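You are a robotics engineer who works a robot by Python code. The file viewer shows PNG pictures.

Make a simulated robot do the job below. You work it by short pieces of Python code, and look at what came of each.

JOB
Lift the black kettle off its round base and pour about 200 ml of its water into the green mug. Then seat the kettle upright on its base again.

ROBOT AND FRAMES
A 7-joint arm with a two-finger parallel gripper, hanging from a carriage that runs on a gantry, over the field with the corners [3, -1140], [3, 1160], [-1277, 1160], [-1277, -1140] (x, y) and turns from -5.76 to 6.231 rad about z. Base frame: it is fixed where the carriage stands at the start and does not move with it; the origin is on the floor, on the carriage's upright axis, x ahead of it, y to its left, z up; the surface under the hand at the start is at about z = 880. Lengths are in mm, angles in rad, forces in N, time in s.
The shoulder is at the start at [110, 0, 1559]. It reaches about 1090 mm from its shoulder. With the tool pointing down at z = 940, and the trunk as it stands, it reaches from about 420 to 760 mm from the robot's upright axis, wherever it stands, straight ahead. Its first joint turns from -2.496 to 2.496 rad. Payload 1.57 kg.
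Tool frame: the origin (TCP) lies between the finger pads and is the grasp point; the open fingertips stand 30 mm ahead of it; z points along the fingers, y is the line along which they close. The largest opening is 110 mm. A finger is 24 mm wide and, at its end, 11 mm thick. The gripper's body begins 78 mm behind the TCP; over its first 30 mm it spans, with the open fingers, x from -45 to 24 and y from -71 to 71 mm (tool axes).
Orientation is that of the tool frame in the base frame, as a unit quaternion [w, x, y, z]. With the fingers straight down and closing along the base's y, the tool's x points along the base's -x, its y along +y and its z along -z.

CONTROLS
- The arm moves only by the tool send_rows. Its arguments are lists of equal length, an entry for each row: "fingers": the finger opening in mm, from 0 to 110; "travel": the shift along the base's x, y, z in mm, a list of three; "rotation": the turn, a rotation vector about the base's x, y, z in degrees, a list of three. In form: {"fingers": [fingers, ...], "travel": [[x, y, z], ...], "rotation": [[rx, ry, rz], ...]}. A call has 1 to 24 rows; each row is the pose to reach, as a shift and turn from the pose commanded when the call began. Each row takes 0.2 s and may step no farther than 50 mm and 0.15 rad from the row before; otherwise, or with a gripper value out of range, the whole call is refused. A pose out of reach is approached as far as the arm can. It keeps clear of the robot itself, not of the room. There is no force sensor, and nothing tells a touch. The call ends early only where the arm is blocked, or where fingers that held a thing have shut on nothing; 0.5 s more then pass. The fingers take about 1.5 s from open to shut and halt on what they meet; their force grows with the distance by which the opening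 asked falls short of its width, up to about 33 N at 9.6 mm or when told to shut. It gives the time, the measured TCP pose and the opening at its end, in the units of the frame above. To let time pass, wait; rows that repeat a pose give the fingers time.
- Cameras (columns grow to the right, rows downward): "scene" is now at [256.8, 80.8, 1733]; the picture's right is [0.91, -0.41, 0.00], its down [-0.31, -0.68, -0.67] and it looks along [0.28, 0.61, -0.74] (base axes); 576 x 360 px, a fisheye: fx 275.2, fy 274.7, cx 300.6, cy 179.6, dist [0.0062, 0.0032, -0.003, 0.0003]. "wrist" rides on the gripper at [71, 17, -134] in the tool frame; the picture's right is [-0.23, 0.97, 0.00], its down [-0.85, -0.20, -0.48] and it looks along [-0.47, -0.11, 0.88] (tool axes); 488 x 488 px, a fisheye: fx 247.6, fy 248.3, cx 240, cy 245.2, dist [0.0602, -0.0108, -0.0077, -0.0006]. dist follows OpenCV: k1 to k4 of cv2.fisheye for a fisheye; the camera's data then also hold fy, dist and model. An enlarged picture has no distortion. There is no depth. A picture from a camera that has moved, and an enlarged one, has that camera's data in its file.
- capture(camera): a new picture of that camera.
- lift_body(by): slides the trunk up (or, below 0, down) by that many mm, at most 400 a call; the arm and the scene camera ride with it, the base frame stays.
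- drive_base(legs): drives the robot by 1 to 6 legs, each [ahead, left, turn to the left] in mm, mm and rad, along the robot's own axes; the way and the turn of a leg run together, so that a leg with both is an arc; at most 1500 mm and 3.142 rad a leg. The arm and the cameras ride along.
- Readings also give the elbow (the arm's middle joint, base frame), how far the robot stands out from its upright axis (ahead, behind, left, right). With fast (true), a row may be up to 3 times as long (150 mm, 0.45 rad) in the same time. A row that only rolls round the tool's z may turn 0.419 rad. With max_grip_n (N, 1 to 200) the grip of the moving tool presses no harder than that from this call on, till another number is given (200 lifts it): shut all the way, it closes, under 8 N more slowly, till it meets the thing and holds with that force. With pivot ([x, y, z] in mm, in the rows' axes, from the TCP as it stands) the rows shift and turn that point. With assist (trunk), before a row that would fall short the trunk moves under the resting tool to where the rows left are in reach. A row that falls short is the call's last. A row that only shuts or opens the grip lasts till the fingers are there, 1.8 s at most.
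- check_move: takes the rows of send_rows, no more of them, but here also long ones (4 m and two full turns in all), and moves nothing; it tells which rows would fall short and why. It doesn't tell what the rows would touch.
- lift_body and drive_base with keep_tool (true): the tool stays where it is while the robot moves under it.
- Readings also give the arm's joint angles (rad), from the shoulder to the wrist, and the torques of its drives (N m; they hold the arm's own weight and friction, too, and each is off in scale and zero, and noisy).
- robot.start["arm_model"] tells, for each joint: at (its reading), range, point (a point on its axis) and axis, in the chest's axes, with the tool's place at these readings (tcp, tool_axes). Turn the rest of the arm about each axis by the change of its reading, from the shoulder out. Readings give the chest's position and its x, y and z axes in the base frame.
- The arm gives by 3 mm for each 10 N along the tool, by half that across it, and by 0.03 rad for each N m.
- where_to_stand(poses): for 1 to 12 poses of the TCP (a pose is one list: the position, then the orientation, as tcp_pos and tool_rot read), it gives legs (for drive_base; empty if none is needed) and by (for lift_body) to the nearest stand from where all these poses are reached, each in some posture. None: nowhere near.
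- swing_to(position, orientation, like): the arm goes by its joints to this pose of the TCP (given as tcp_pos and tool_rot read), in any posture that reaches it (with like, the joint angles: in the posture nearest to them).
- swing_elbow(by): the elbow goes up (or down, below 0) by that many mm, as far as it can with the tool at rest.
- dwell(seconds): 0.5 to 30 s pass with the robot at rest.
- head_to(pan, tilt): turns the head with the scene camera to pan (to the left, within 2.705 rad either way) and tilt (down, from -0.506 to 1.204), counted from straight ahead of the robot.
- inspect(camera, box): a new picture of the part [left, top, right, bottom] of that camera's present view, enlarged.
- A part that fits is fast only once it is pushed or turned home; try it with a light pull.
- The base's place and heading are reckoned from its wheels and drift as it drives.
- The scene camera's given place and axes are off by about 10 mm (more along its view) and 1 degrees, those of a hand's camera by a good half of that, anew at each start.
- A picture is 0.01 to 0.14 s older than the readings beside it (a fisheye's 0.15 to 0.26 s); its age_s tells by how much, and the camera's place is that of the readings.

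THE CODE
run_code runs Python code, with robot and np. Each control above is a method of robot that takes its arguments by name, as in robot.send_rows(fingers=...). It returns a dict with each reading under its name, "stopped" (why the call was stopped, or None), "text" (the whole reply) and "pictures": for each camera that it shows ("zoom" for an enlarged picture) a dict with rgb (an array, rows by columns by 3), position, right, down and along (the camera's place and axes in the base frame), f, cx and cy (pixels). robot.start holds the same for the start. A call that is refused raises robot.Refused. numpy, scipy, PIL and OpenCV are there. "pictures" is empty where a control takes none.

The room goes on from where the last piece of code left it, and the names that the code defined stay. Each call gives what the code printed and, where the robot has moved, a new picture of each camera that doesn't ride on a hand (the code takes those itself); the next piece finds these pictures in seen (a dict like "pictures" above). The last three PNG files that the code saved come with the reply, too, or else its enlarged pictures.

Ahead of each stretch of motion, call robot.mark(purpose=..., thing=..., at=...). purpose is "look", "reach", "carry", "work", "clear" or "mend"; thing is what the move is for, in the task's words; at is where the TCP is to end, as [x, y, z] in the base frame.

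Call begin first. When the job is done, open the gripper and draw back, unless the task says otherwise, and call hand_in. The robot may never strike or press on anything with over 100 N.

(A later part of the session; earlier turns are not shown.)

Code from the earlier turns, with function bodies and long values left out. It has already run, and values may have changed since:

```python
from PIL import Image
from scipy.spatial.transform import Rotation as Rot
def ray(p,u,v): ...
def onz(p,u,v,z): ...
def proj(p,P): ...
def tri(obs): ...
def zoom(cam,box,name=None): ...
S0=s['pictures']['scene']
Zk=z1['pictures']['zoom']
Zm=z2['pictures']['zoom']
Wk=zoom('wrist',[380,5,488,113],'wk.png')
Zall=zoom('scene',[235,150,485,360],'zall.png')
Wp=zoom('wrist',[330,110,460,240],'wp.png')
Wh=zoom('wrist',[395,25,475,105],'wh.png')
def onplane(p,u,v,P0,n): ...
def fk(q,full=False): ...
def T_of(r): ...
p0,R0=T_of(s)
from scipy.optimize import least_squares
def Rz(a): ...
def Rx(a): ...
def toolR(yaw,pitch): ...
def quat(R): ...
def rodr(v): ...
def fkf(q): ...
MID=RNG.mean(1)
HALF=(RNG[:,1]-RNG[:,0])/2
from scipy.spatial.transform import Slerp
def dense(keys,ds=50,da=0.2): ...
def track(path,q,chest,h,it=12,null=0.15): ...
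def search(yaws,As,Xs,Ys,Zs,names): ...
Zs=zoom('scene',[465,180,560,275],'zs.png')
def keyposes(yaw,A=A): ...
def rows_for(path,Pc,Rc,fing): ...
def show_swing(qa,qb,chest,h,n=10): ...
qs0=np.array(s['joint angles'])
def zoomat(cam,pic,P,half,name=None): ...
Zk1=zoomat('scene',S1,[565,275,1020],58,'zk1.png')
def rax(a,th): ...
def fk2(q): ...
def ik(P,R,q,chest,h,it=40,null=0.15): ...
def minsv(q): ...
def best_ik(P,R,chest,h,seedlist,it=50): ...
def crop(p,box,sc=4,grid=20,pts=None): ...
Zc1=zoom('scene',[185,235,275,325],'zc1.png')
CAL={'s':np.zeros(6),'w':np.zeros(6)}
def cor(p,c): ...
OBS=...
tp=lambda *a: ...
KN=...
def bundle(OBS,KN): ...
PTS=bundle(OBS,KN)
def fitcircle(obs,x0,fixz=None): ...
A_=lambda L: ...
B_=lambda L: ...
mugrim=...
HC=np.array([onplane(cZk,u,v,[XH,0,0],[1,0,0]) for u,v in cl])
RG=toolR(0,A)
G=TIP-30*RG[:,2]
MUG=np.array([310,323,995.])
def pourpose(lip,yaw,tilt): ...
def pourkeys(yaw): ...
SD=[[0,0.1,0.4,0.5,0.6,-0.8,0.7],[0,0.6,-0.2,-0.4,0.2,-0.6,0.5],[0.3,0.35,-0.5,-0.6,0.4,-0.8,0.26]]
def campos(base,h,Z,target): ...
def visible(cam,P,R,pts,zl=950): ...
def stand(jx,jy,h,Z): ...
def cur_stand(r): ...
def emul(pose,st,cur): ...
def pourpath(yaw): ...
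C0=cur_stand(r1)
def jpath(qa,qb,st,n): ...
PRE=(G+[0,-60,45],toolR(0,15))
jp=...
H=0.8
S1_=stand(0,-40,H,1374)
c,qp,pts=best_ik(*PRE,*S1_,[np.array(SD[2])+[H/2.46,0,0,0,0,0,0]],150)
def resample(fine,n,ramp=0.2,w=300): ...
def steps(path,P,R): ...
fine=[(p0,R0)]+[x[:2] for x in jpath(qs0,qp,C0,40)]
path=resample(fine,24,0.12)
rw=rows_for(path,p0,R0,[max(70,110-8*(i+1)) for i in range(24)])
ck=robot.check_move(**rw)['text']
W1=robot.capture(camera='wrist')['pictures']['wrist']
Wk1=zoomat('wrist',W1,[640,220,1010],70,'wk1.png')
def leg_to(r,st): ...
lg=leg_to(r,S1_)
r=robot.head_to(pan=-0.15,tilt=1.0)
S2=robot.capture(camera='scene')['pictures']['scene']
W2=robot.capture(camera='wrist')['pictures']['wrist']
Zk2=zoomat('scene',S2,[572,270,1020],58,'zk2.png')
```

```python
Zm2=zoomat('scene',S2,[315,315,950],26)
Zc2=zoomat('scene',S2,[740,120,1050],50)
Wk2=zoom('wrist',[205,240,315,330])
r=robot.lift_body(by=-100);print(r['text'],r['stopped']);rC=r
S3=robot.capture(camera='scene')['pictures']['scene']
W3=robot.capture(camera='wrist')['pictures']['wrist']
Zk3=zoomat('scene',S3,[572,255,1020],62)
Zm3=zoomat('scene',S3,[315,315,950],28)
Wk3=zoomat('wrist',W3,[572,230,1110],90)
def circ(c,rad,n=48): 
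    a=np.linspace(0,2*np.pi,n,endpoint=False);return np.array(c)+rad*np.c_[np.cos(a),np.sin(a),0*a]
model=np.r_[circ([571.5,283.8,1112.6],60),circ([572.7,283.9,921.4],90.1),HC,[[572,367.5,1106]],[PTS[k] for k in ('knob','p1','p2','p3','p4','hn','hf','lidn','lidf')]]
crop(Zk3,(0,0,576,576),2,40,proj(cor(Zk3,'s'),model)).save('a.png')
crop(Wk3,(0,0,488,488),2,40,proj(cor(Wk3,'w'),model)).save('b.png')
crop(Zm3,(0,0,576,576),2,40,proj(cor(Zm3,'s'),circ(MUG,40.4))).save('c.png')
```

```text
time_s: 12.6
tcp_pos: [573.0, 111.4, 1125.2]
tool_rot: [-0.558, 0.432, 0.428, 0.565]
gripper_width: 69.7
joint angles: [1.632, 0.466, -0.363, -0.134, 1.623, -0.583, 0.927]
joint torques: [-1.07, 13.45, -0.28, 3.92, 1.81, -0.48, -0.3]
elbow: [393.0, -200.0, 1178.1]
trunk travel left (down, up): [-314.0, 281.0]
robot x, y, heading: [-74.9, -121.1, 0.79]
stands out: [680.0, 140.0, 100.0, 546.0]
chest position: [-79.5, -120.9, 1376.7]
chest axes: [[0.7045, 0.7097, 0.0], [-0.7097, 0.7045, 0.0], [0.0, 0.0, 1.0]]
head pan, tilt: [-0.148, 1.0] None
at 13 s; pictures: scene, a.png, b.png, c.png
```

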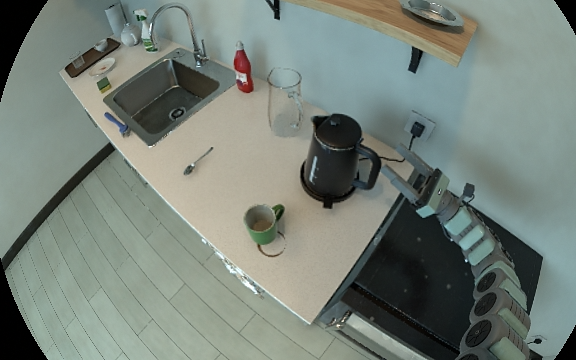

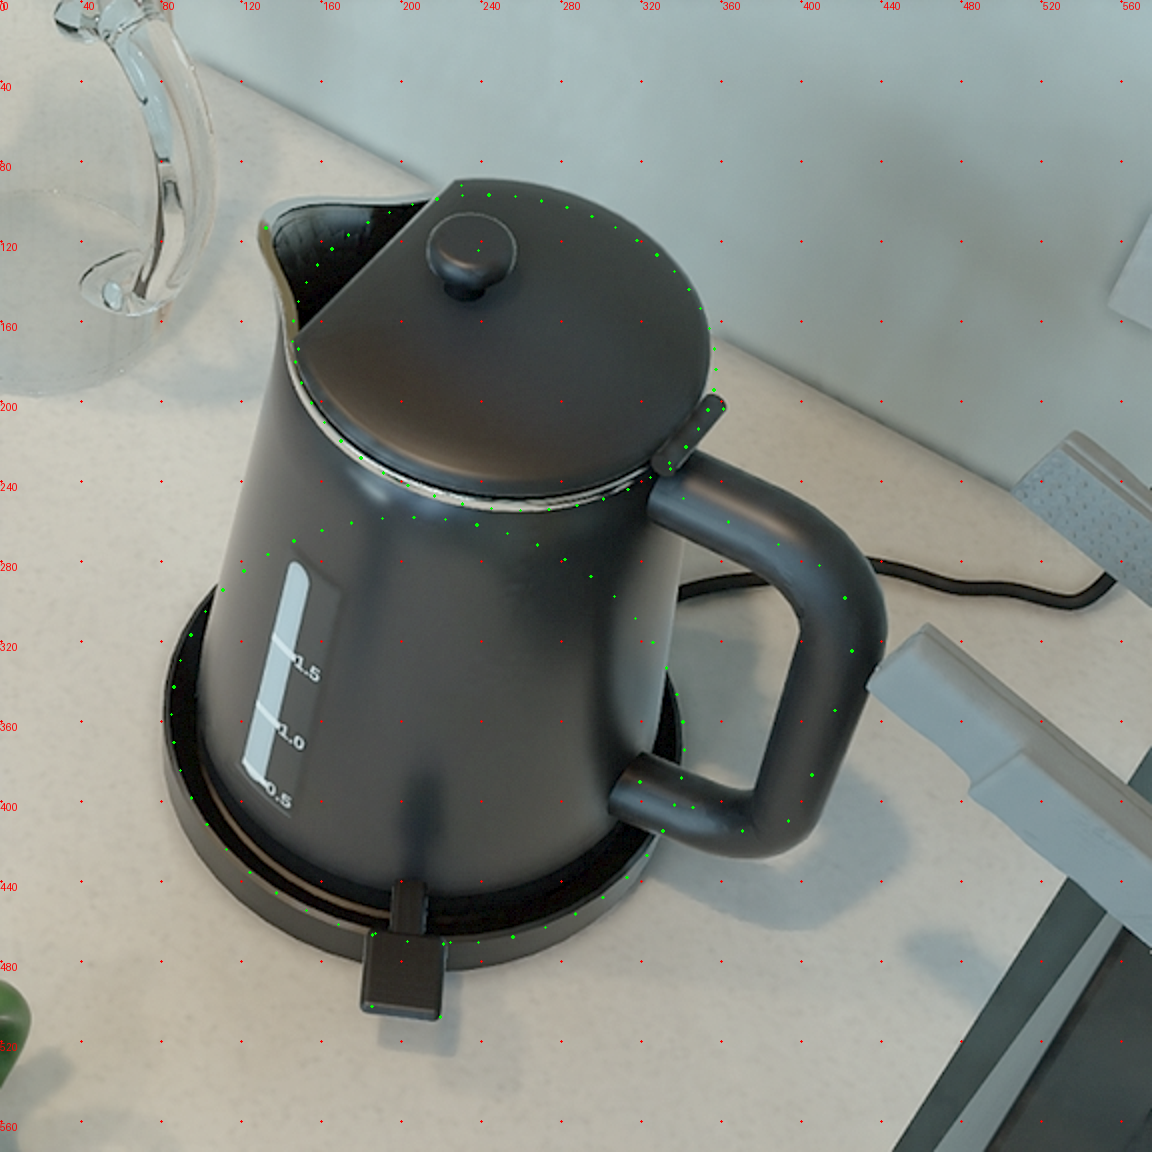

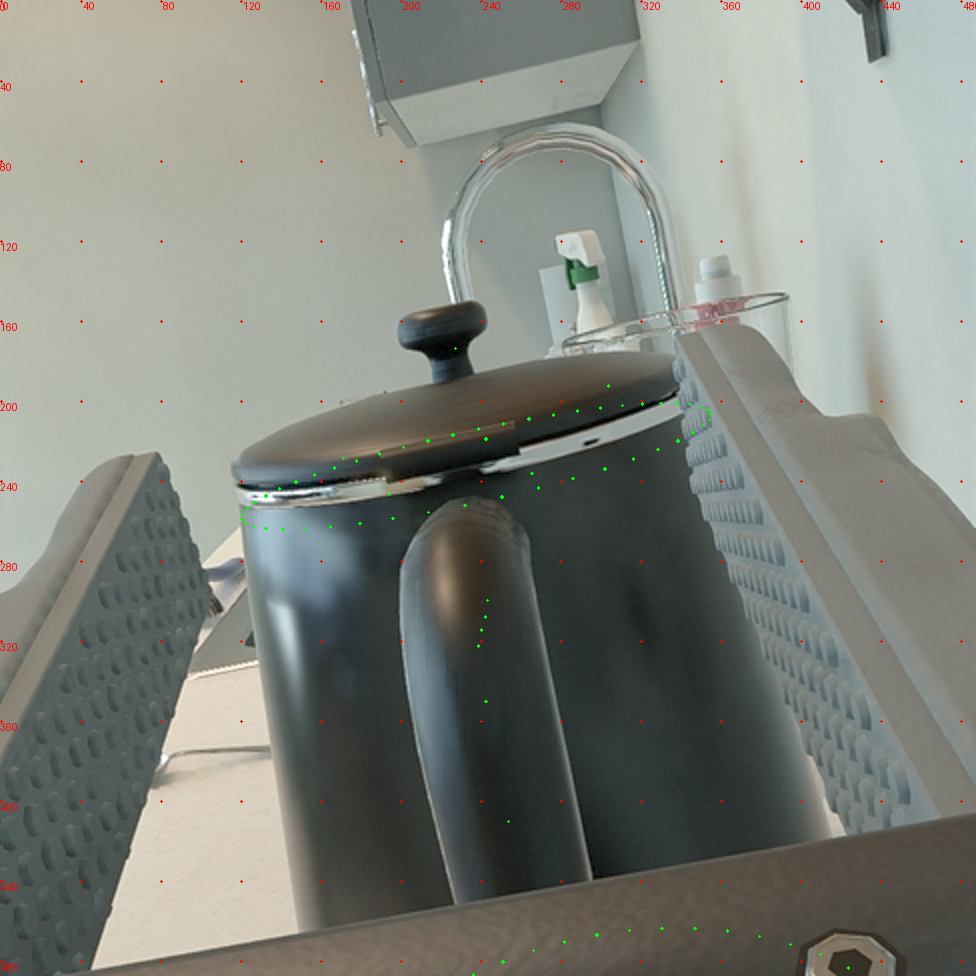

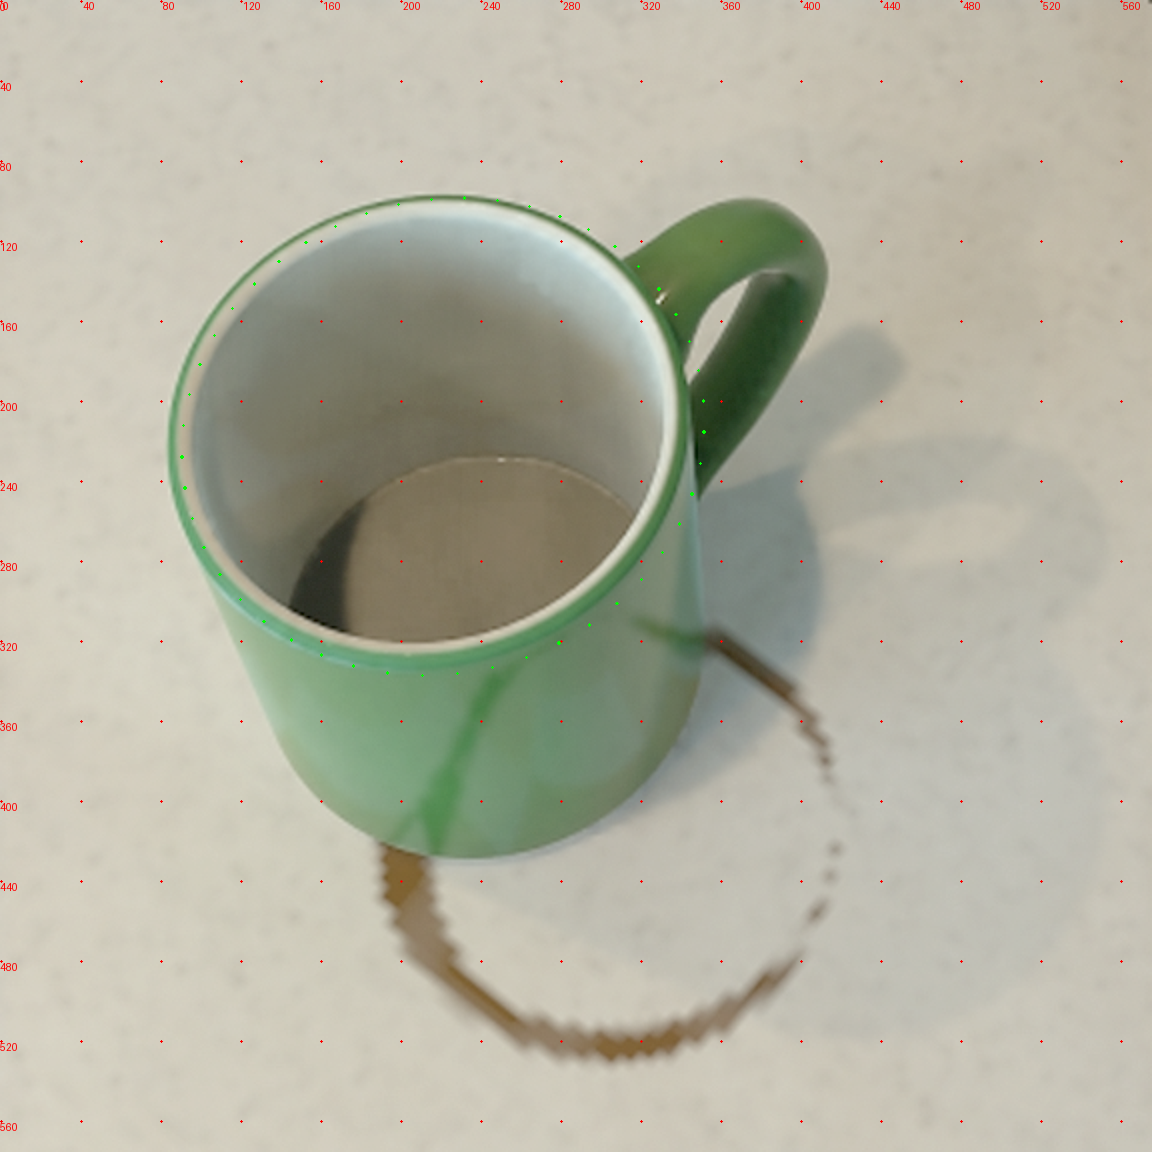

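```python
h2=lambda u,v:(u/2-.5,v/2-.5)
for n,uv in dict(knob=(471,243),lidn=(294,341),lidf=(456,181),hn=(664,468),hf=(718,402),p1=(368,930),p2=(446,938),p3=(438,1011),p4=(363,1003),g15=(272,635),g10=(257,703)).items(): OBS[n].append(('s',Zk3,*h2(*uv)))
for n,uv in dict(knob=(441,309),hn=(384,468),hf=(517,437)).items(): OBS[n].append(('w',Wk3,*h2(*uv)))
for n,uv in dict(knob=(254,152),lidn=(167,196),lidf=(246,113),hn=(346,261),hf=(372,228),p1=(206,471),p2=(244,475),p3=(240,513),p4=(203,509),g15=(160,334),g10=(153,364)).items(): OBS[n].append(('s',Zk2,*uv))
OBS['knob'].append(('w',Wk1,137,96))
pC,RC=T_of(rC);tc=lambda *a:pC+RC@np.array(a,float)
KN2=[('s',Zk3,*h2(1066,440),tc(12,34.85,30)),('s',Zk3,*h2(1010,490),tc(-12,34.85,30)),('w',Wk3,*h2(158,458),tc(12,-34.85,30)),('w',Wk3,*h2(214,620),tc(-12,-34.85,30)),('w',Wk3,*h2(674,338),tc(12,34.85,30)),('w',Wk3,*h2(690,495),tc(-12,34.85,30))]
OLD=[id(p) for p in (Zall,Zc1,Wp,Zs,Zk,Zk1,Wk,Wk1,Zm,Wh)]
def moved(p,d):
    q=dict(p);Rr=Rz(d[2]);q['position']=Rr@np.array(p['position'])+[d[0],d[1],0]
    for k in('right','down','along'): q[k]=Rr@np.array(p[k])
    return q
def bundle2():
    names=list(OBS);X0=np.concatenate([PTS[n] for n in names])
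    def f(x):
        c={'s':x[:6],'w':x[6:12]};dr=x[12:15];r=list(x[:3]/[6,6,10])+list(x[3:6]/0.012)+list(x[6:9]/[4,4,6])+list(x[9:12]/0.007)+list(dr/[4,4,.01])
        for i,n in enumerate(names):
            X=x[15+3*i:18+3*i]
            for cam,p,u,v in OBS[n]:
                pc=cor(p,c[cam]);pc=moved(pc,dr) if id(p) in OLD else pc
                o,d=ray(pc,u,v);e=(X-o)-d*((X-o)@d);r+=list(e/(0.3+0.001*np.linalg.norm(X-o)))
        for cam,p,u,v,X in KN+KN2:
            o,d=ray(cor(p,c[cam]),u,v);e=(X-o)-d*((X-o)@d);r+=list(e/0.8)
        return np.array(r)
    sol=least_squares(f,np.r_[CAL['s'],CAL['w'],0,0,0,X0],loss='soft_l1',x_scale=np.r_[[1,1,1,.002,.002,.002]*2,1,1,.002,np.ones(len(X0))],max_nfev=30)
    CAL['s'],CAL['w']=sol.x[:6],sol.x[6:12];print('cost',sol.cost,CAL['s'][:3],np.degrees(CAL['s'][3:]),CAL['w'][:3],np.degrees(CAL['w'][3:]),sol.x[12:15])
    print(np.linalg.norm(sol.fun[-3*len(KN+KN2):].reshape(-1,3),axis=1)*.8)
    return {n:sol.x[15+3*i:18+3*i] for i,n in enumerate(names)},sol.x[12:15]
PTS,DR=bundle2()
cc=lambda p,c:moved(cor(p,c),DR) if id(p) in OLD else cor(p,c)
for n,X in PTS.items(): print(n,X.round(1),np.round(tri([(cc(p,c),u,v) for c,p,u,v in OBS[n]])[1],1))
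cZk,cZk1,cWk,cZm,cZk3,cWk3,cZm3=cc(Zk,'s'),cc(Zk1,'s'),cc(Wk,'w'),cc(Zm,'s'),cc(Zk3,'s'),cc(Wk3,'w'),cc(Zm3,'s')
H2=lambda L:[h2(*x) for x in L]
CH=fitcircle([(cZk,A_([(352,360),(366,470),(420,570),(520,662),(620,717),(720,740),(800,739)])),(cZk1,B_([(230,700),(310,716),(440,692),(560,622),(660,527),(735,420),(785,205),(760,125)])),(cZk3,H2([(292,365),(335,435),(420,488),(530,505),(620,484)])),(cWk,[(416,262),(422,293),(452,310),(480,112)])],[570,283,1110,62]);print('chrome',CH)
BR=fitcircle([(cZk,A_([(200,503),(130,575),(82,670),(68,770),(80,880),(130,1000),(200,1100),(400,1228),(530,1256),(660,1238),(850,1090),(890,980)])),(cZk1,B_([(342,920),(385,1025),(470,1108),(590,1131),(720,1103),(960,920),(1050,780),(1105,650)])),(cWk,[(93,375),(100,412),(130,437),(175,432),(215,200),(130,280)]),(cZk3,H2([(195,615),(168,700),(185,795),(245,872),(330,921),(480,938),(580,908),(650,845),(681,735)]))],[570,283,925,95]);print('base rim',BR)
MR=fitcircle([(cZm,mugrim),(cZm3,H2([(440,194),(560,218),(650,292),(692,410),(660,530),(560,628),(410,668),(280,632),(195,545),(168,440),(205,318),(305,228)]))],[310,323,995,40]);print('mug',MR)
print('mug inner',fitcircle([(cZm,[(237,125),(300,146),(329,215),(305,285),(235,314),(165,284),(146,225),(175,150)]),(cZm3,H2([(440,215),(590,262),(664,410),(600,560),(410,643),(250,584),(193,440),(270,275)]))],[310,323,995,36]))
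layer=[(cZm,[(250,204),(205,216),(176,250),(290,218),(317,250)]),(cZm3,H2([(500,457),(420,469),(350,510),(300,575),(570,471),(630,510)]))]
print('layer',fitcircle(layer,[310,323,920,35]))
def oncyl(p,u,v,c,rad):
    o,d=ray(p,u,v);oc=o[:2]-c[:2];a=d[:2]@d[:2];b=oc@d[:2];t=(-b+np.sqrt(max(0,b*b-a*(oc@oc-rad*rad))))/a;return o+t*d
print([round(oncyl(p,u,v,MR[0],36)[2],1) for p,L in layer for u,v in L])
XH=(PTS['hn'][0]+PTS['hf'][0])/2
for uv in [(690,452),(760,480),(830,522),(875,580),(886,640),(860,720),(650,518),(720,548),(780,585),(800,625),(780,700)]: print(onplane(cZk3,*h2(*uv),[XH,0,0],[1,0,0]).round())
print('handle x',[onplane(cWk3,*h2(u,v),[0,y,0],[0,1,0]).round(1) for u,v,y in [(401,600,175),(532,570,175),(455,903,157),(593,880,157)]])
```

```text
cost 54.37719164810946 [1.176 5.634 7.144] [ 0.378  0.43  -1.359] [ 0.874 -1.71   9.051] [ 0.099  0.458 -0.036] [0.656 0.214 0.003]
[1.343 1.578 1.56  1.066 1.86  0.787 1.328 1.612 2.428 1.124 1.264 3.311
 0.804 0.55 ]
cc [812.6  78.2 904.2] [4.9 3.5 1.8]
sh [ 564.5   94.1 1433.5] [0.2 0.2]
shb [ 562.1   93.4 1417.5] [0.5 0.5]
lidn [ 529.   325.7 1124.5] [0.3 0.6 0.7 0.7]
lidf [ 607.8  324.7 1127.2] [0.3 0.1 0.6 0.9]
p1 [480.3 246.2 944.9] [0.5 1.  0.3 0.5 0.7]
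p2 [492.8 224.9 945.7] [0.7 0.6 0.  0.5 0.5]
p3 [469.2 212.3 945. ] [0.6 0.3 0.2 0.9 0.7]
p4 [457.3 232.2 945.4] [0.6 0.1 0.7 1. ]
hn [ 556.1  221.7 1123.4] [0.1 0.7 0.6 0.4 1.3 1.5]
hf [ 584.9  221.6 1123.3] [0.5 0.8 1.3 0.7 1.3 1.3]
knob [ 569.4  296.2 1149.6] [0.3 0.4 0.5 2.5 1.6 0.4]
g15 [ 503.4  307.3 1028.2] [0.6 0.4 1.3 2.2]
g10 [499.3 307.7 995.7] [0.3 0.6 1.3 1.9]
so1 [ 805.4  169.8 1095.9] [1.1 0.7 0.5]
so2 [ 805.6   87.1 1096.7] [2.5 2.3 0.3]
so3 [ 805.7   87.6 1016.3] [0.7 0.6 0. ]
chrome (array([ 570.2,  283.9, 1118. ,   59.6]), np.float64(0.52))
base rim (array([571.7, 285.2, 927.3,  89.9]), np.float64(0.68))
mug (array([ 309.3,  323.2, 1002.1,   40.2]), np.float64(0.57))
mug inner (array([ 309.7,  324.1, 1000.3,   36.6]), np.float64(0.7))
layer (array([308.6, 323.5, 916.3,  34. ]), np.float64(0.23))
[np.float64(909.9), np.float64(912.2), np.float64(909.0), np.float64(905.9), np.float64(899.3), np.float64(911.0), np.float64(912.3), np.float64(912.7), np.float64(912.2), np.float64(909.6), np.float64(906.2)]
[ 571.  220. 1117.]
[ 571.  199. 1121.]
[ 571.  177. 1119.]
[ 571.  160. 1108.]
[ 571.  151. 1088.]
[ 571.  148. 1052.]
[ 571.  226. 1084.]
[ 571.  204. 1088.]
[ 571.  184. 1086.]
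[ 571.  174. 1076.]
[ 571.  172. 1041.]
handle x [array([ 560.6,  175. , 1107.5]), array([ 583.5,  175. , 1108. ]), array([ 560. ,  157. , 1059.6]), array([ 583.1,  157. , 1059.2])]
at 13 s; pictures: none, as the robot has not moved
```

```python
TIP=np.array([571.5,212,1096.5]);RG=toolR(0,20);G=TIP-30*RG[:,2]
MUG=np.array([309.4,323.6,1002.])
def smooth(keys,n=80):
    from scipy.interpolate import CubicSpline
    d=np.cumsum([0]+[max(np.linalg.norm(b[0]-a[0]),300*Rot.from_matrix(b[1]@a[1].T).magnitude()) for a,b in zip(keys[:-1],keys[1:])])
    from scipy.interpolate import PchipInterpolator as Pc
    f=Pc(d,[np.r_[P,Rot.from_matrix(R@keys[0][1].T).as_rotvec()] for P,R in keys])
    return [(x[:3],rodr(x[3:])@keys[0][1]) for x in f(np.linspace(0,d[-1],n))]
def brief(r):
    P,R=T_of(r);z=R[:,2]
    print('t',r['time_s'],'tcp',P,'yaw/pitch/roll',np.degrees([np.arctan2(R[1,1],R[0,1]),np.arctan2(z[2],R[2,0]),np.arcsin(R[2,1])]).round(2),'w',r['gripper_width'],'stopped',r['stopped'])
    print('  u',((np.array(r['joint angles'])-MID)/HALF).round(2),'tau',r['joint torques'],'chest',r['chest position'],r['robot x, y, heading'])
def go(path,fing,base=None,**kw):
    global r
    P,R=T_of(r) if base is None else base
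    rw=rows_for(path,P,R,fing);ck=robot.check_move(**rw)['text']
    if not ck.startswith('every'): print('NOT SENT',ck);return False
    r=robot.send_rows(**rw,**kw);brief(r);return True
robot.mark(purpose='reach',thing='black kettle',at=[float(x) for x in G])
path=resample(smooth([T_of(r),(G+[0,-25,5],RG),(G,RG)]),8,0.3)
go(path,[70,70,66,62,58,54,50,50]);rD=r
S4=robot.capture(camera='scene')['pictures']['scene'];W4=robot.capture(camera='wrist')['pictures']['wrist']
Zk4=zoomat('scene',S4,[572,235,1020],62,'a.png');Wk4=zoom('wrist',[150,130,350,330],'b.png')
print(G)
```

```text
t 14.4 tcp [ 570.4  183.7 1087.4] yaw/pitch/roll [-0.16 19.88 -0.09] w 49.8 stopped None
  u [ 0.58  0.49 -0.46 -0.5   0.56 -0.84  0.33] tau [-0.48, 14.06, -2.73, 4.08, 1.78, -0.53, -0.38] chest [-79.5, -120.8, 1376.7] [-74.9, -121.1, 0.79]
[ 571.5    183.809 1086.239]
at 14 s; pictures: scene, a.png, b.png
```

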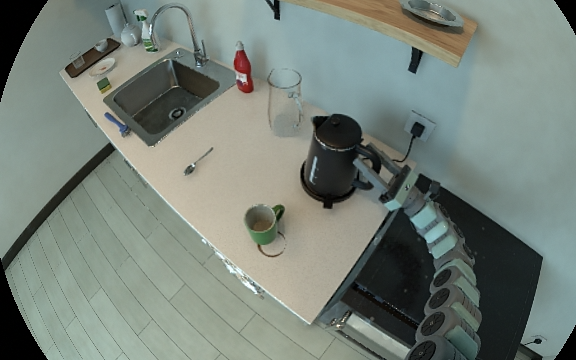

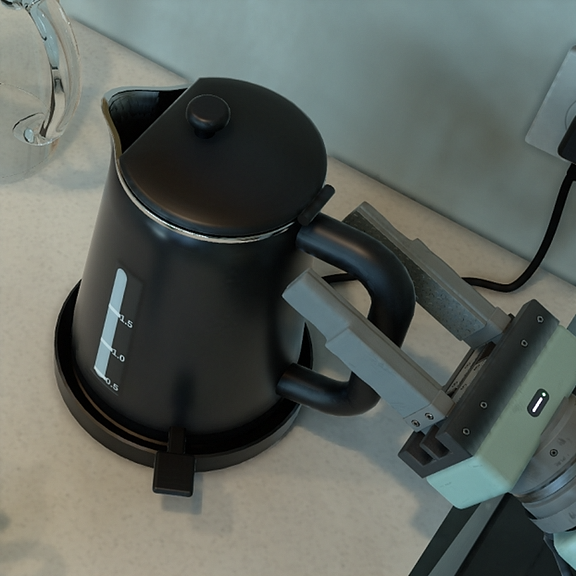

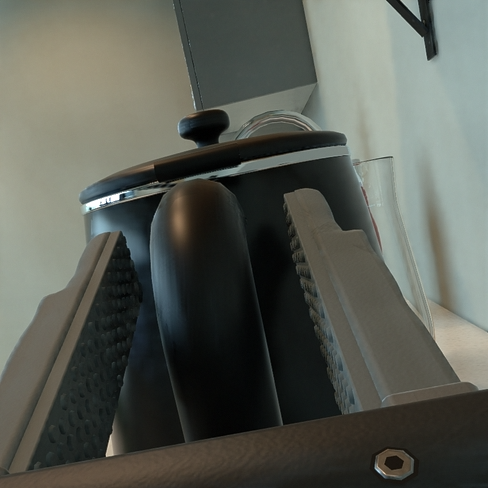

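```python
cWk4=cor(Wk4,'w')
print([onplane(cWk4,u,v,[0,y,0],[0,1,0]).round(1) for u,v,y in [(150,245,172),(243,225,172),(185,442,160),(283,424,160),(123,233,207.9),(284,194,207.9)]])
CMD=(G,RG)
go([(G,RG)],0);rE=r
S5=robot.capture(camera='scene')['pictures']['scene'];W5=robot.capture(camera='wrist')['pictures']['wrist']
Zk5=zoomat('scene',S5,[572,235,1020],62,'a.png');Wk5=zoom('wrist',[150,130,350,330],'b.png')
Zb5=zoomat('scene',S5,[572,284,925],34)
```

```text
[array([ 560. ,  172. , 1101.7]), array([ 583.1,  172. , 1101.7]), array([ 559.9,  160. , 1055.8]), array([ 583.1,  160. , 1056. ]), array([ 545.1,  207.9, 1105.6]), array([ 595.9,  207.9, 1106.7])]
t 15.3 tcp [ 571.2  184.9 1084.8] yaw/pitch/roll [-0.05 19.86 -0.07] w 23.9 stopped None
  u [ 0.57  0.49 -0.44 -0.49  0.56 -0.85  0.33] tau [-0.9, 14.41, -3.18, 3.35, 2.05, 0.2, -0.36] chest [-79.6, -120.9, 1376.7] [-74.9, -121.1, 0.79]
at 15 s; pictures: scene, a.png, b.png
```

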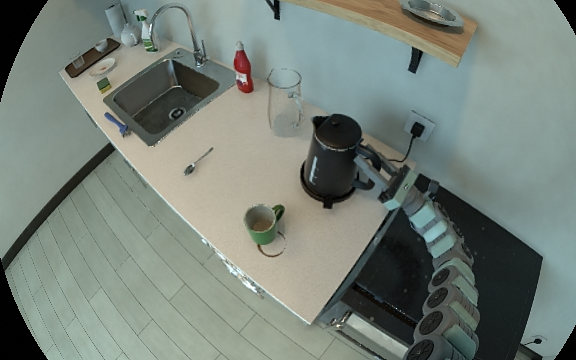

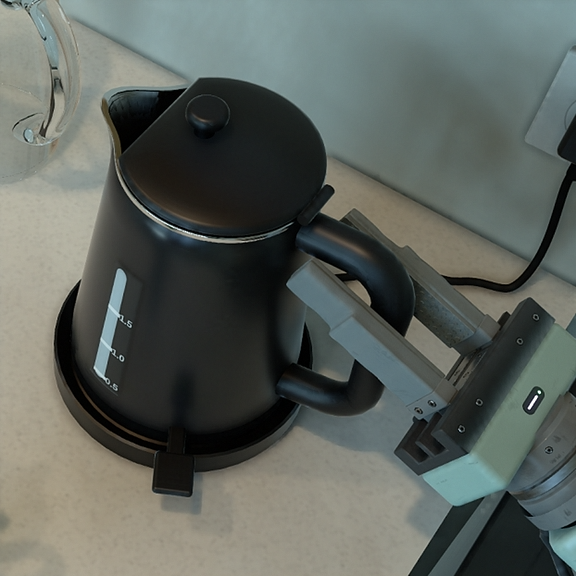

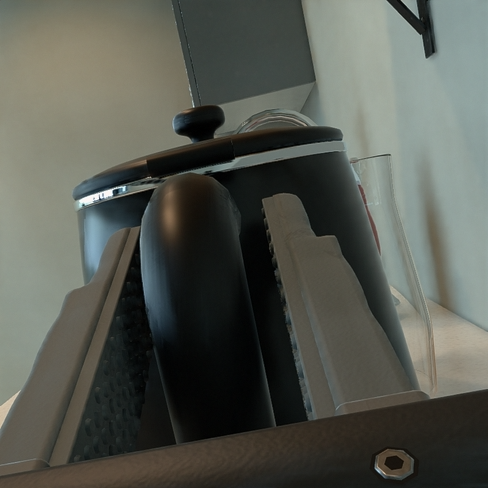

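```python
c_=robot.capture(camera='wrist');print(c_['text'],c_['pictures']['wrist']['age_s'],list(c_))
S5=robot.capture(camera='scene')['pictures']['scene']
Zk5=zoomat('scene',S5,[572,235,1020],62,'a.png');Wk5=zoom('wrist',[150,130,350,330],'b.png')
Zb5=zoomat('scene',S5,[572,284,925],34,'c.png')
```

```text
taken 0.209 ['stopped', 'text', 'taken', 'pictures']
at 15 s; pictures: a.png, b.png, c.png
```

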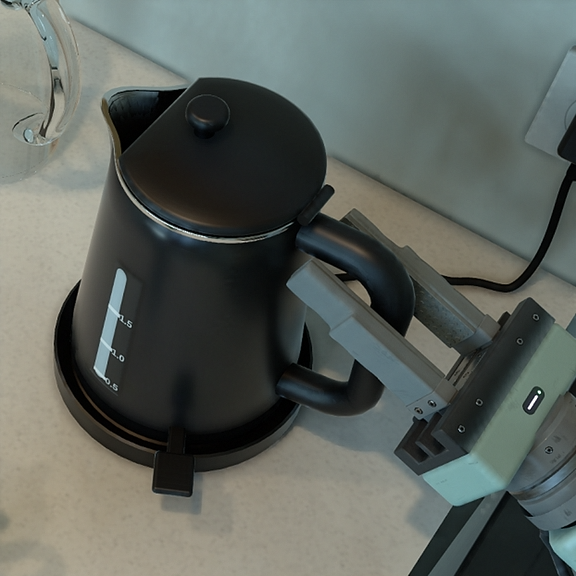

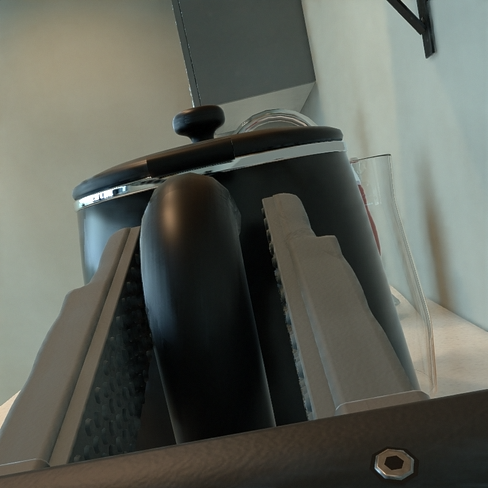

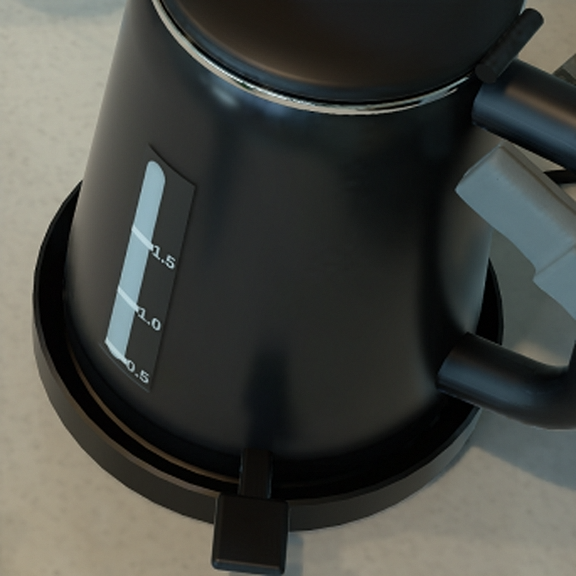

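```python
def rel(travel,rot,n,ramp=0.3,fing=0,lead=0,**kw):
    global r
    t=(np.arange(n)+.5)/n;v=np.minimum(1,np.minimum(t,1-t)/ramp);a=np.r_[np.zeros(lead),np.cumsum(v)/v.sum()]
    rw=dict(fingers=[fing]*len(a),travel=[[float(x*k) for x in travel] for k in a],rotation=[[float(x*k) for x in rot] for k in a])
    ck=robot.check_move(**rw)['text']
    if not ck.startswith('every'): print('NOT SENT',ck);return False
    r=robot.send_rows(**rw,**kw);brief(r);return True
robot.mark(purpose='carry',thing='black kettle',at=[310,235,1200])
rel([0,0,14],[2,0,0],6,lead=1);rF=r
Zk6=zoomat('scene',S5,[572,235,1020],62,'a.png');Wk6=zoom('wrist',[150,130,350,330],'b.png')
Zb6=zoomat('scene',S5,[572,284,925],34,'c.png')
```

```text
t 17.1 tcp [ 572.4  184.  1097.6] yaw/pitch/roll [-0.05 21.38 -0.07] w 23.8 stopped None
  u [ 0.58  0.5  -0.46 -0.5   0.57 -0.85  0.33] tau [-0.67, 24.11, -8.11, 15.36, 5.71, -8.11, -0.37] chest [-80.7, -121.0, 1377.2] [-74.9, -121.1, 0.79]
at 17 s; pictures: scene, a.png, b.png, c.png
```

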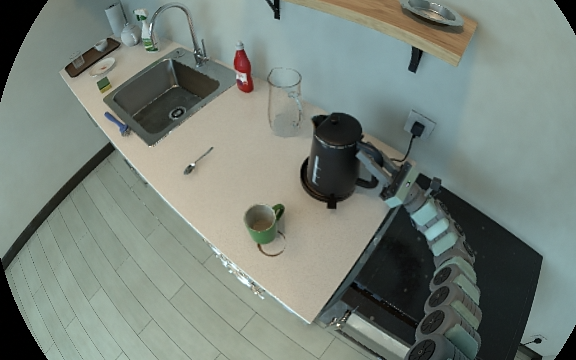

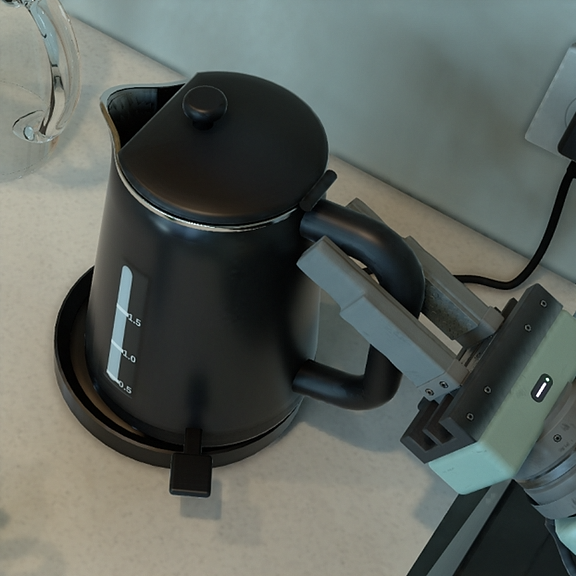

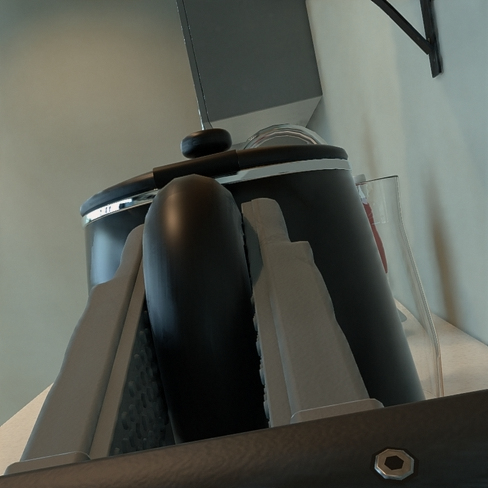

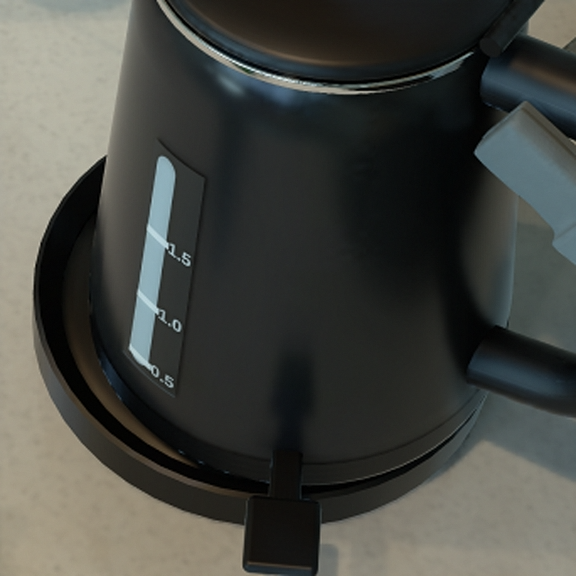

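```python
def load(rr,ref):
    q=np.array(rr['joint angles']);p,Rt,pts,J=fk2(q);Rc=Rz(cur_stand(rr)[1]);Jv=Rc@J[:3]/1000;Jw=Rc@J[3:]
    dt=np.array(rr['joint torques'])-np.array(ref['joint torques'])
    Am=np.c_[Jv[2],Jw[0]];x=np.linalg.lstsq(Am,dt,rcond=None)[0]
    print('Fz,Mx',x,'res',dt-Am@x)
    Am=np.c_[Jv[2],Jw[0],Jv[1]];x=np.linalg.lstsq(Am,dt,rcond=None)[0]
    print('Fz,Mx,Fy',x,'res',dt-Am@x);print(Am.T)
load(rF,rD)
KP={k:PTS[k].copy() for k in ('knob','lidn','lidf','hn','hf','p1','p2','p3','p4','g15','g10')}
def kpose(obs,x0=None):
    def f(x):
        return np.concatenate([(proj(p,rodr(x[3:])@(KP[n]-G)+G+x[:3])[0]-[u,v]) for p,n,u,v in obs])
    so=least_squares(f,np.zeros(6) if x0 is None else x0,x_scale=[1,1,1,.005,.005,.005],loss='soft_l1')
    print('shift',so.x[:3].round(1),'rot',np.degrees(so.x[3:]).round(2),'rms px',np.std(so.fun).round(2));return so.x
def ob(p,c,**k): return [(cor(p,c),n,*uv) for n,uv in k.items()]
x5=kpose(ob(Zk5,'s',knob=(207,111),lidn=(120,156),lidf=(199,78),hn=(303,220),hf=(329,188),p1=(156,452),p2=(194,455),p3=(192,492),p4=(154,488),g15=(109,308),g10=(101,341))+ob(Wk5,'w',knob=(198,111),hn=(148,167),hf=(234,148)))
x6=kpose(ob(Zk6,'s',knob=(203,101),lidn=(119,149),lidf=(197,72),hn=(305,206),hf=(331,174),p1=(172,453),p2=(211,456),p3=(209,493),p4=(171,489),g15=(116,310),g10=(111,344))+ob(Wk6,'w',knob=(205,133),hn=(155,178),hf=(238,159)))
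crop(Zb5,(0,140,576,576),2,40).save('a.png');crop(Zb6,(0,140,576,576),2,40).save('b.png')
```

```text
Fz,Mx [12.697  0.752] res [-0.19   0.117  0.706  0.006  0.083 -0.383  0.01 ]
Fz,Mx,Fy [12.662  0.842 -0.523] res [-0.491  0.1    0.285 -0.069 -0.034 -0.23   0.01 ]
[[ 0.     0.888 -0.439  0.911  0.254 -0.47  -0.   ]
 [ 0.    -1.789 -0.683 -0.396  0.829 -1.632  0.   ]
 [-0.575 -0.397 -0.894 -0.271 -0.099  0.044  0.   ]]
shift [ 0.2 -0.2  0.1] rot [-0.25  0.51  0.1 ] rms px 1.38
shift [ 0.5 -1.4 12.3] rot [-4.14  0.59  0.52] rms px 2.08
at 17 s; pictures: a.png, b.png
```

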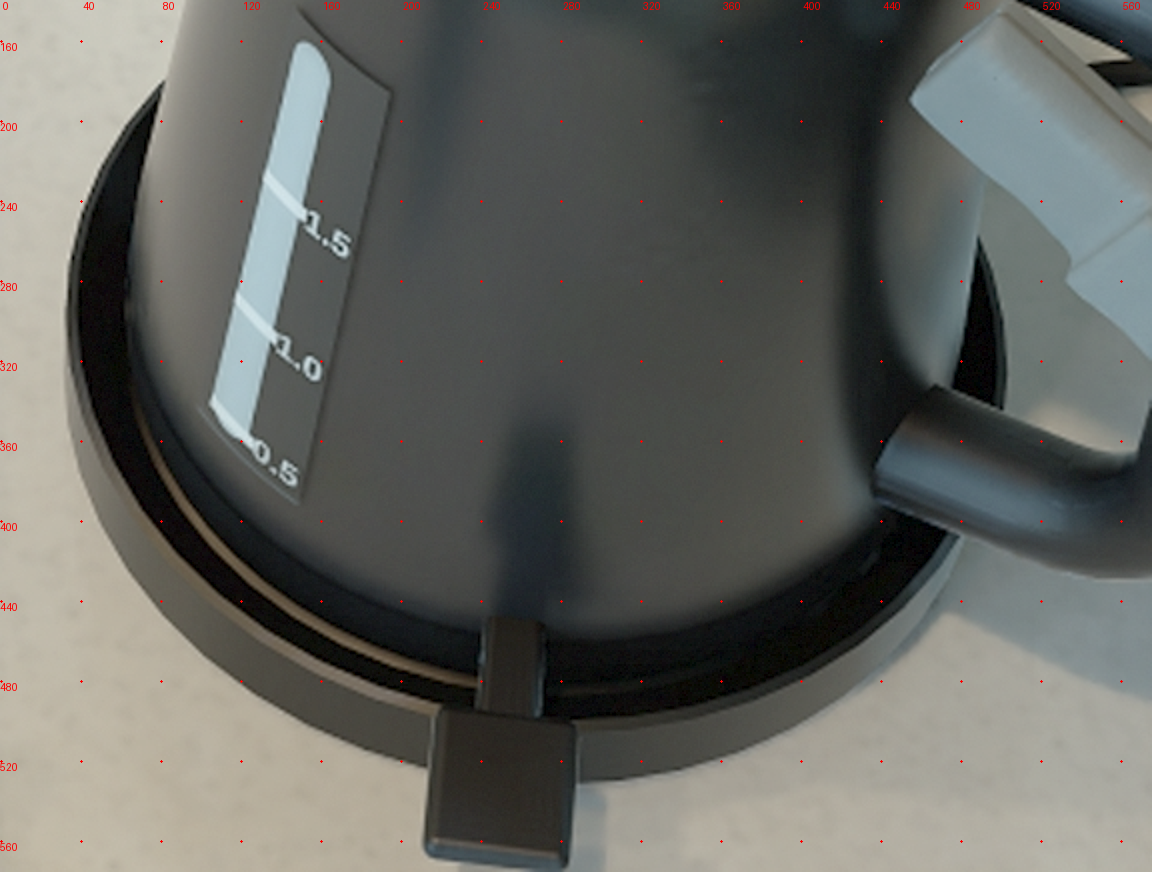

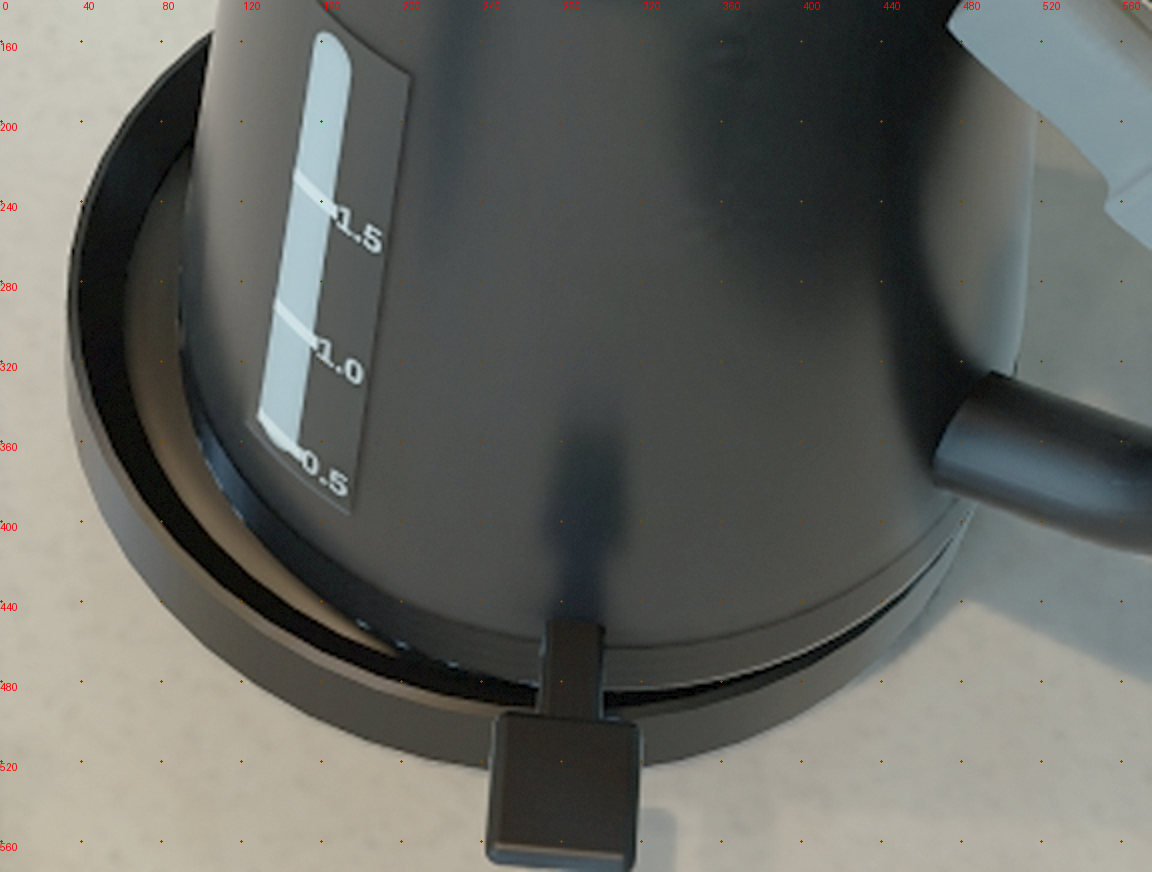

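```python
rel([0,26,36],[1,0,0],9);rG=r
Zk7=zoomat('scene',S5,[572,255,1040],62,'a.png');Wk7=zoom('wrist',[150,130,350,330],'b.png')
Zb7=zoomat('scene',S5,[572,284,925],34);crop(Zb7,(0,0,576,576),2,40).save('c.png')
load(rG,rD)
```

```text
t 20.0 tcp [ 573.3  210.  1136.7] yaw/pitch/roll [ 0.05 23.07 -0.22] w 23.8 stopped None
  u [ 0.61  0.52 -0.6  -0.52  0.59 -0.8   0.33] tau [-0.76, 19.5, -9.74, 18.45, 5.8, -8.29, -0.32] chest [-80.8, -121.1, 1377.2] [-74.9, -121.1, 0.79]
Fz,Mx [13.061  1.495] res [-0.28  -0.785 -0.393  0.866 -0.493  0.836  0.052]
Fz,Mx,Fy [13.116  1.42   0.548] res [ 0.036 -0.771  0.072  0.969 -0.385  0.706  0.052]
[[ 0.     0.703 -0.439  1.035  0.25  -0.471  0.   ]
 [ 0.    -1.98  -0.59  -0.01   0.837 -1.633  0.005]
 [-0.577 -0.368 -0.886 -0.292 -0.107  0.06  -0.   ]]
at 20 s; pictures: scene, a.png, b.png, c.png
```

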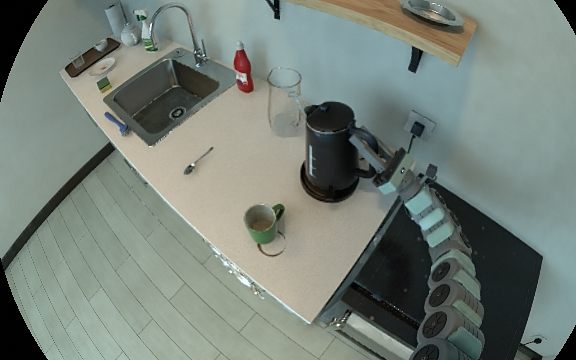

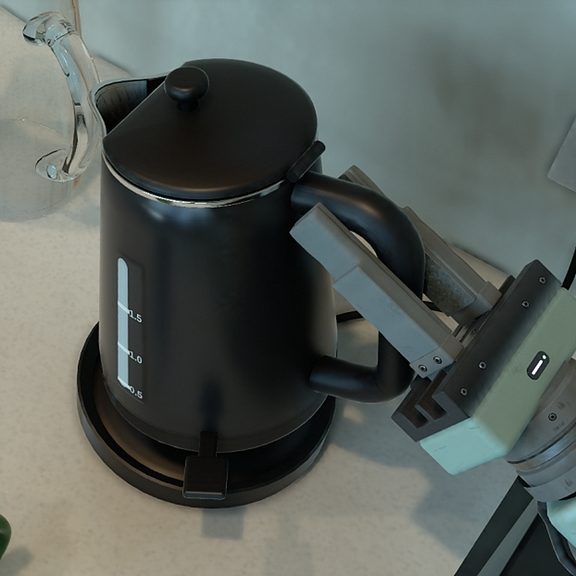

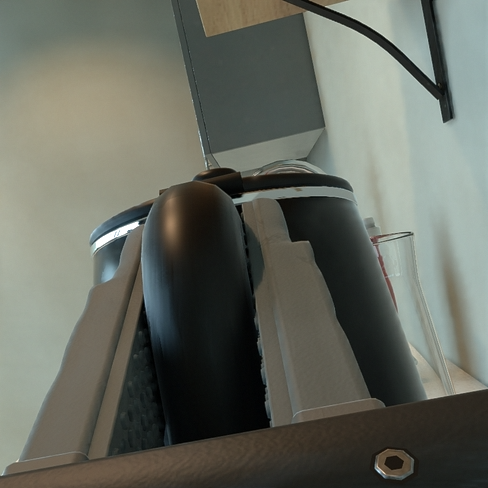

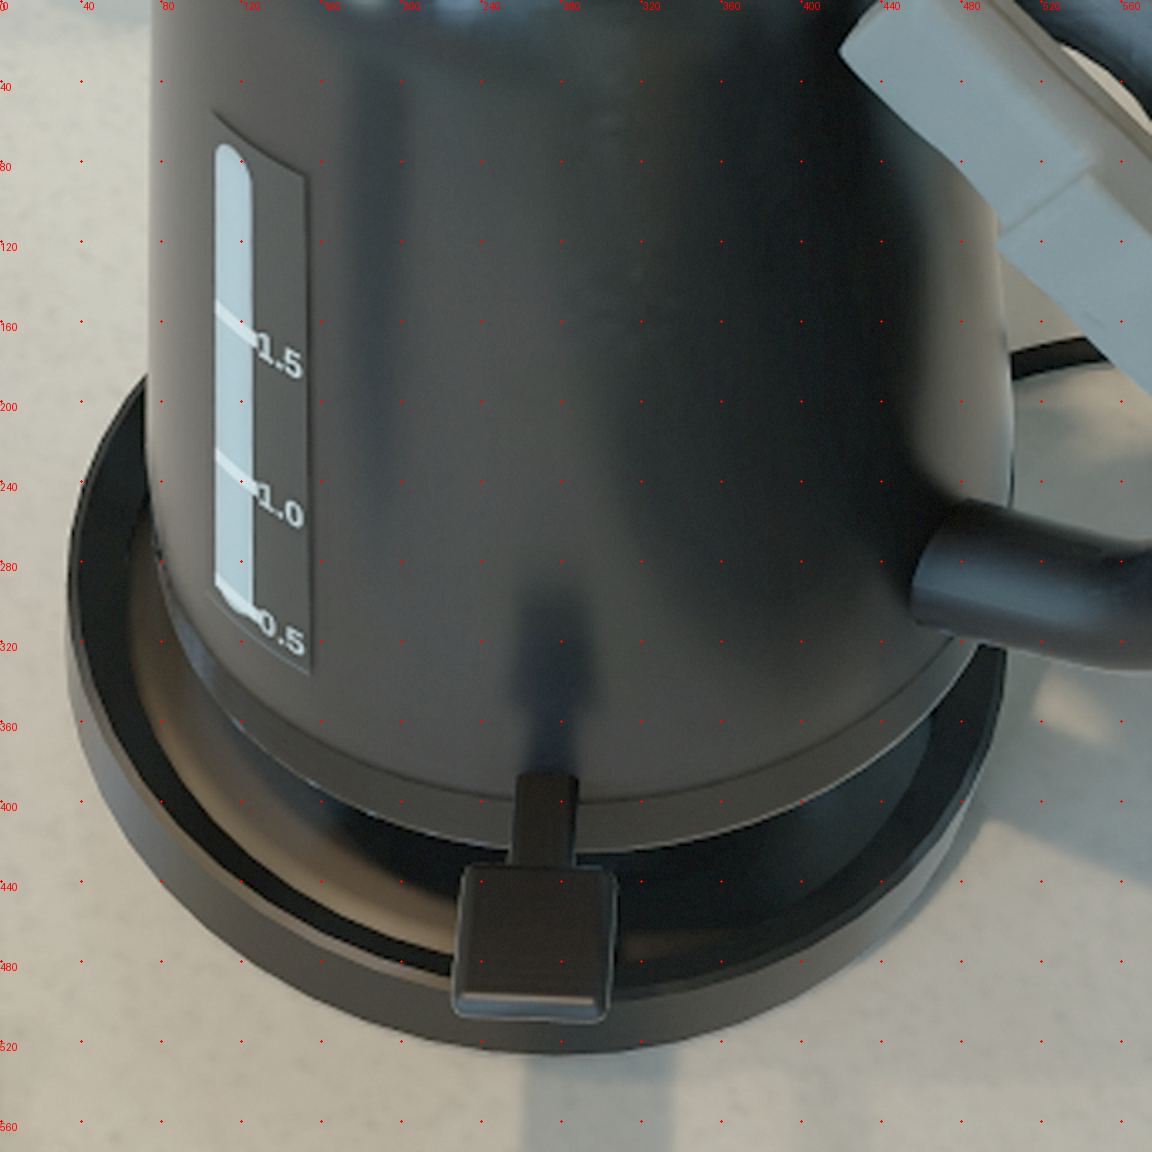

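```python
x7=kpose(ob(Zk7,'s',knob=(186,81),lidn=(103,139),lidf=(186,62),hn=(292,177),hf=(319,145),p1=(187,457),p2=(227,460),p3=(225,495),p4=(184,493),g15=(118,302),g10=(118,343))+ob(Wk7,'w',knob=(216,174),hf=(243,186)))
def kpt(x,P): return rodr(x[3:])@(np.array(P,float)-G)+G+x[:3]
print('front edge',kpt(x7,[571,361,917]),'lip',kpt(x7,[570,367,1113]))
Zk7b=zoomat('scene',S5,[572,255,1040],62,'a.png');Wk7b=zoom('wrist',[150,130,350,330],'b.png')
print(np.abs(Zk7b['rgb'].astype(int)-Zk7['rgb']).mean(),Zk7b['age_s'],Zk7['age_s'])
Zh7=zoomat('scene',S5,[572,180,1095],26);crop(Zh7,(0,0,576,576),2,40).save('c.png')
print('jug',onz(cor(S5,'s'),286,124,907),onz(cor(S0,'s'),348,214,907))
```

```text
shift [ 0.  24.1 47.6] rot [-10.48   0.26  -0.56] rms px 1.59
front edge [571.719 351.382 935.21 ] lip [ 571.84   392.939 1126.85 ]
0.82055563593107 0.162 0.162
jug [666.976 537.464 907.   ] [665.745 531.165 907.   ]
at 20 s; pictures: a.png, b.png, c.png
```

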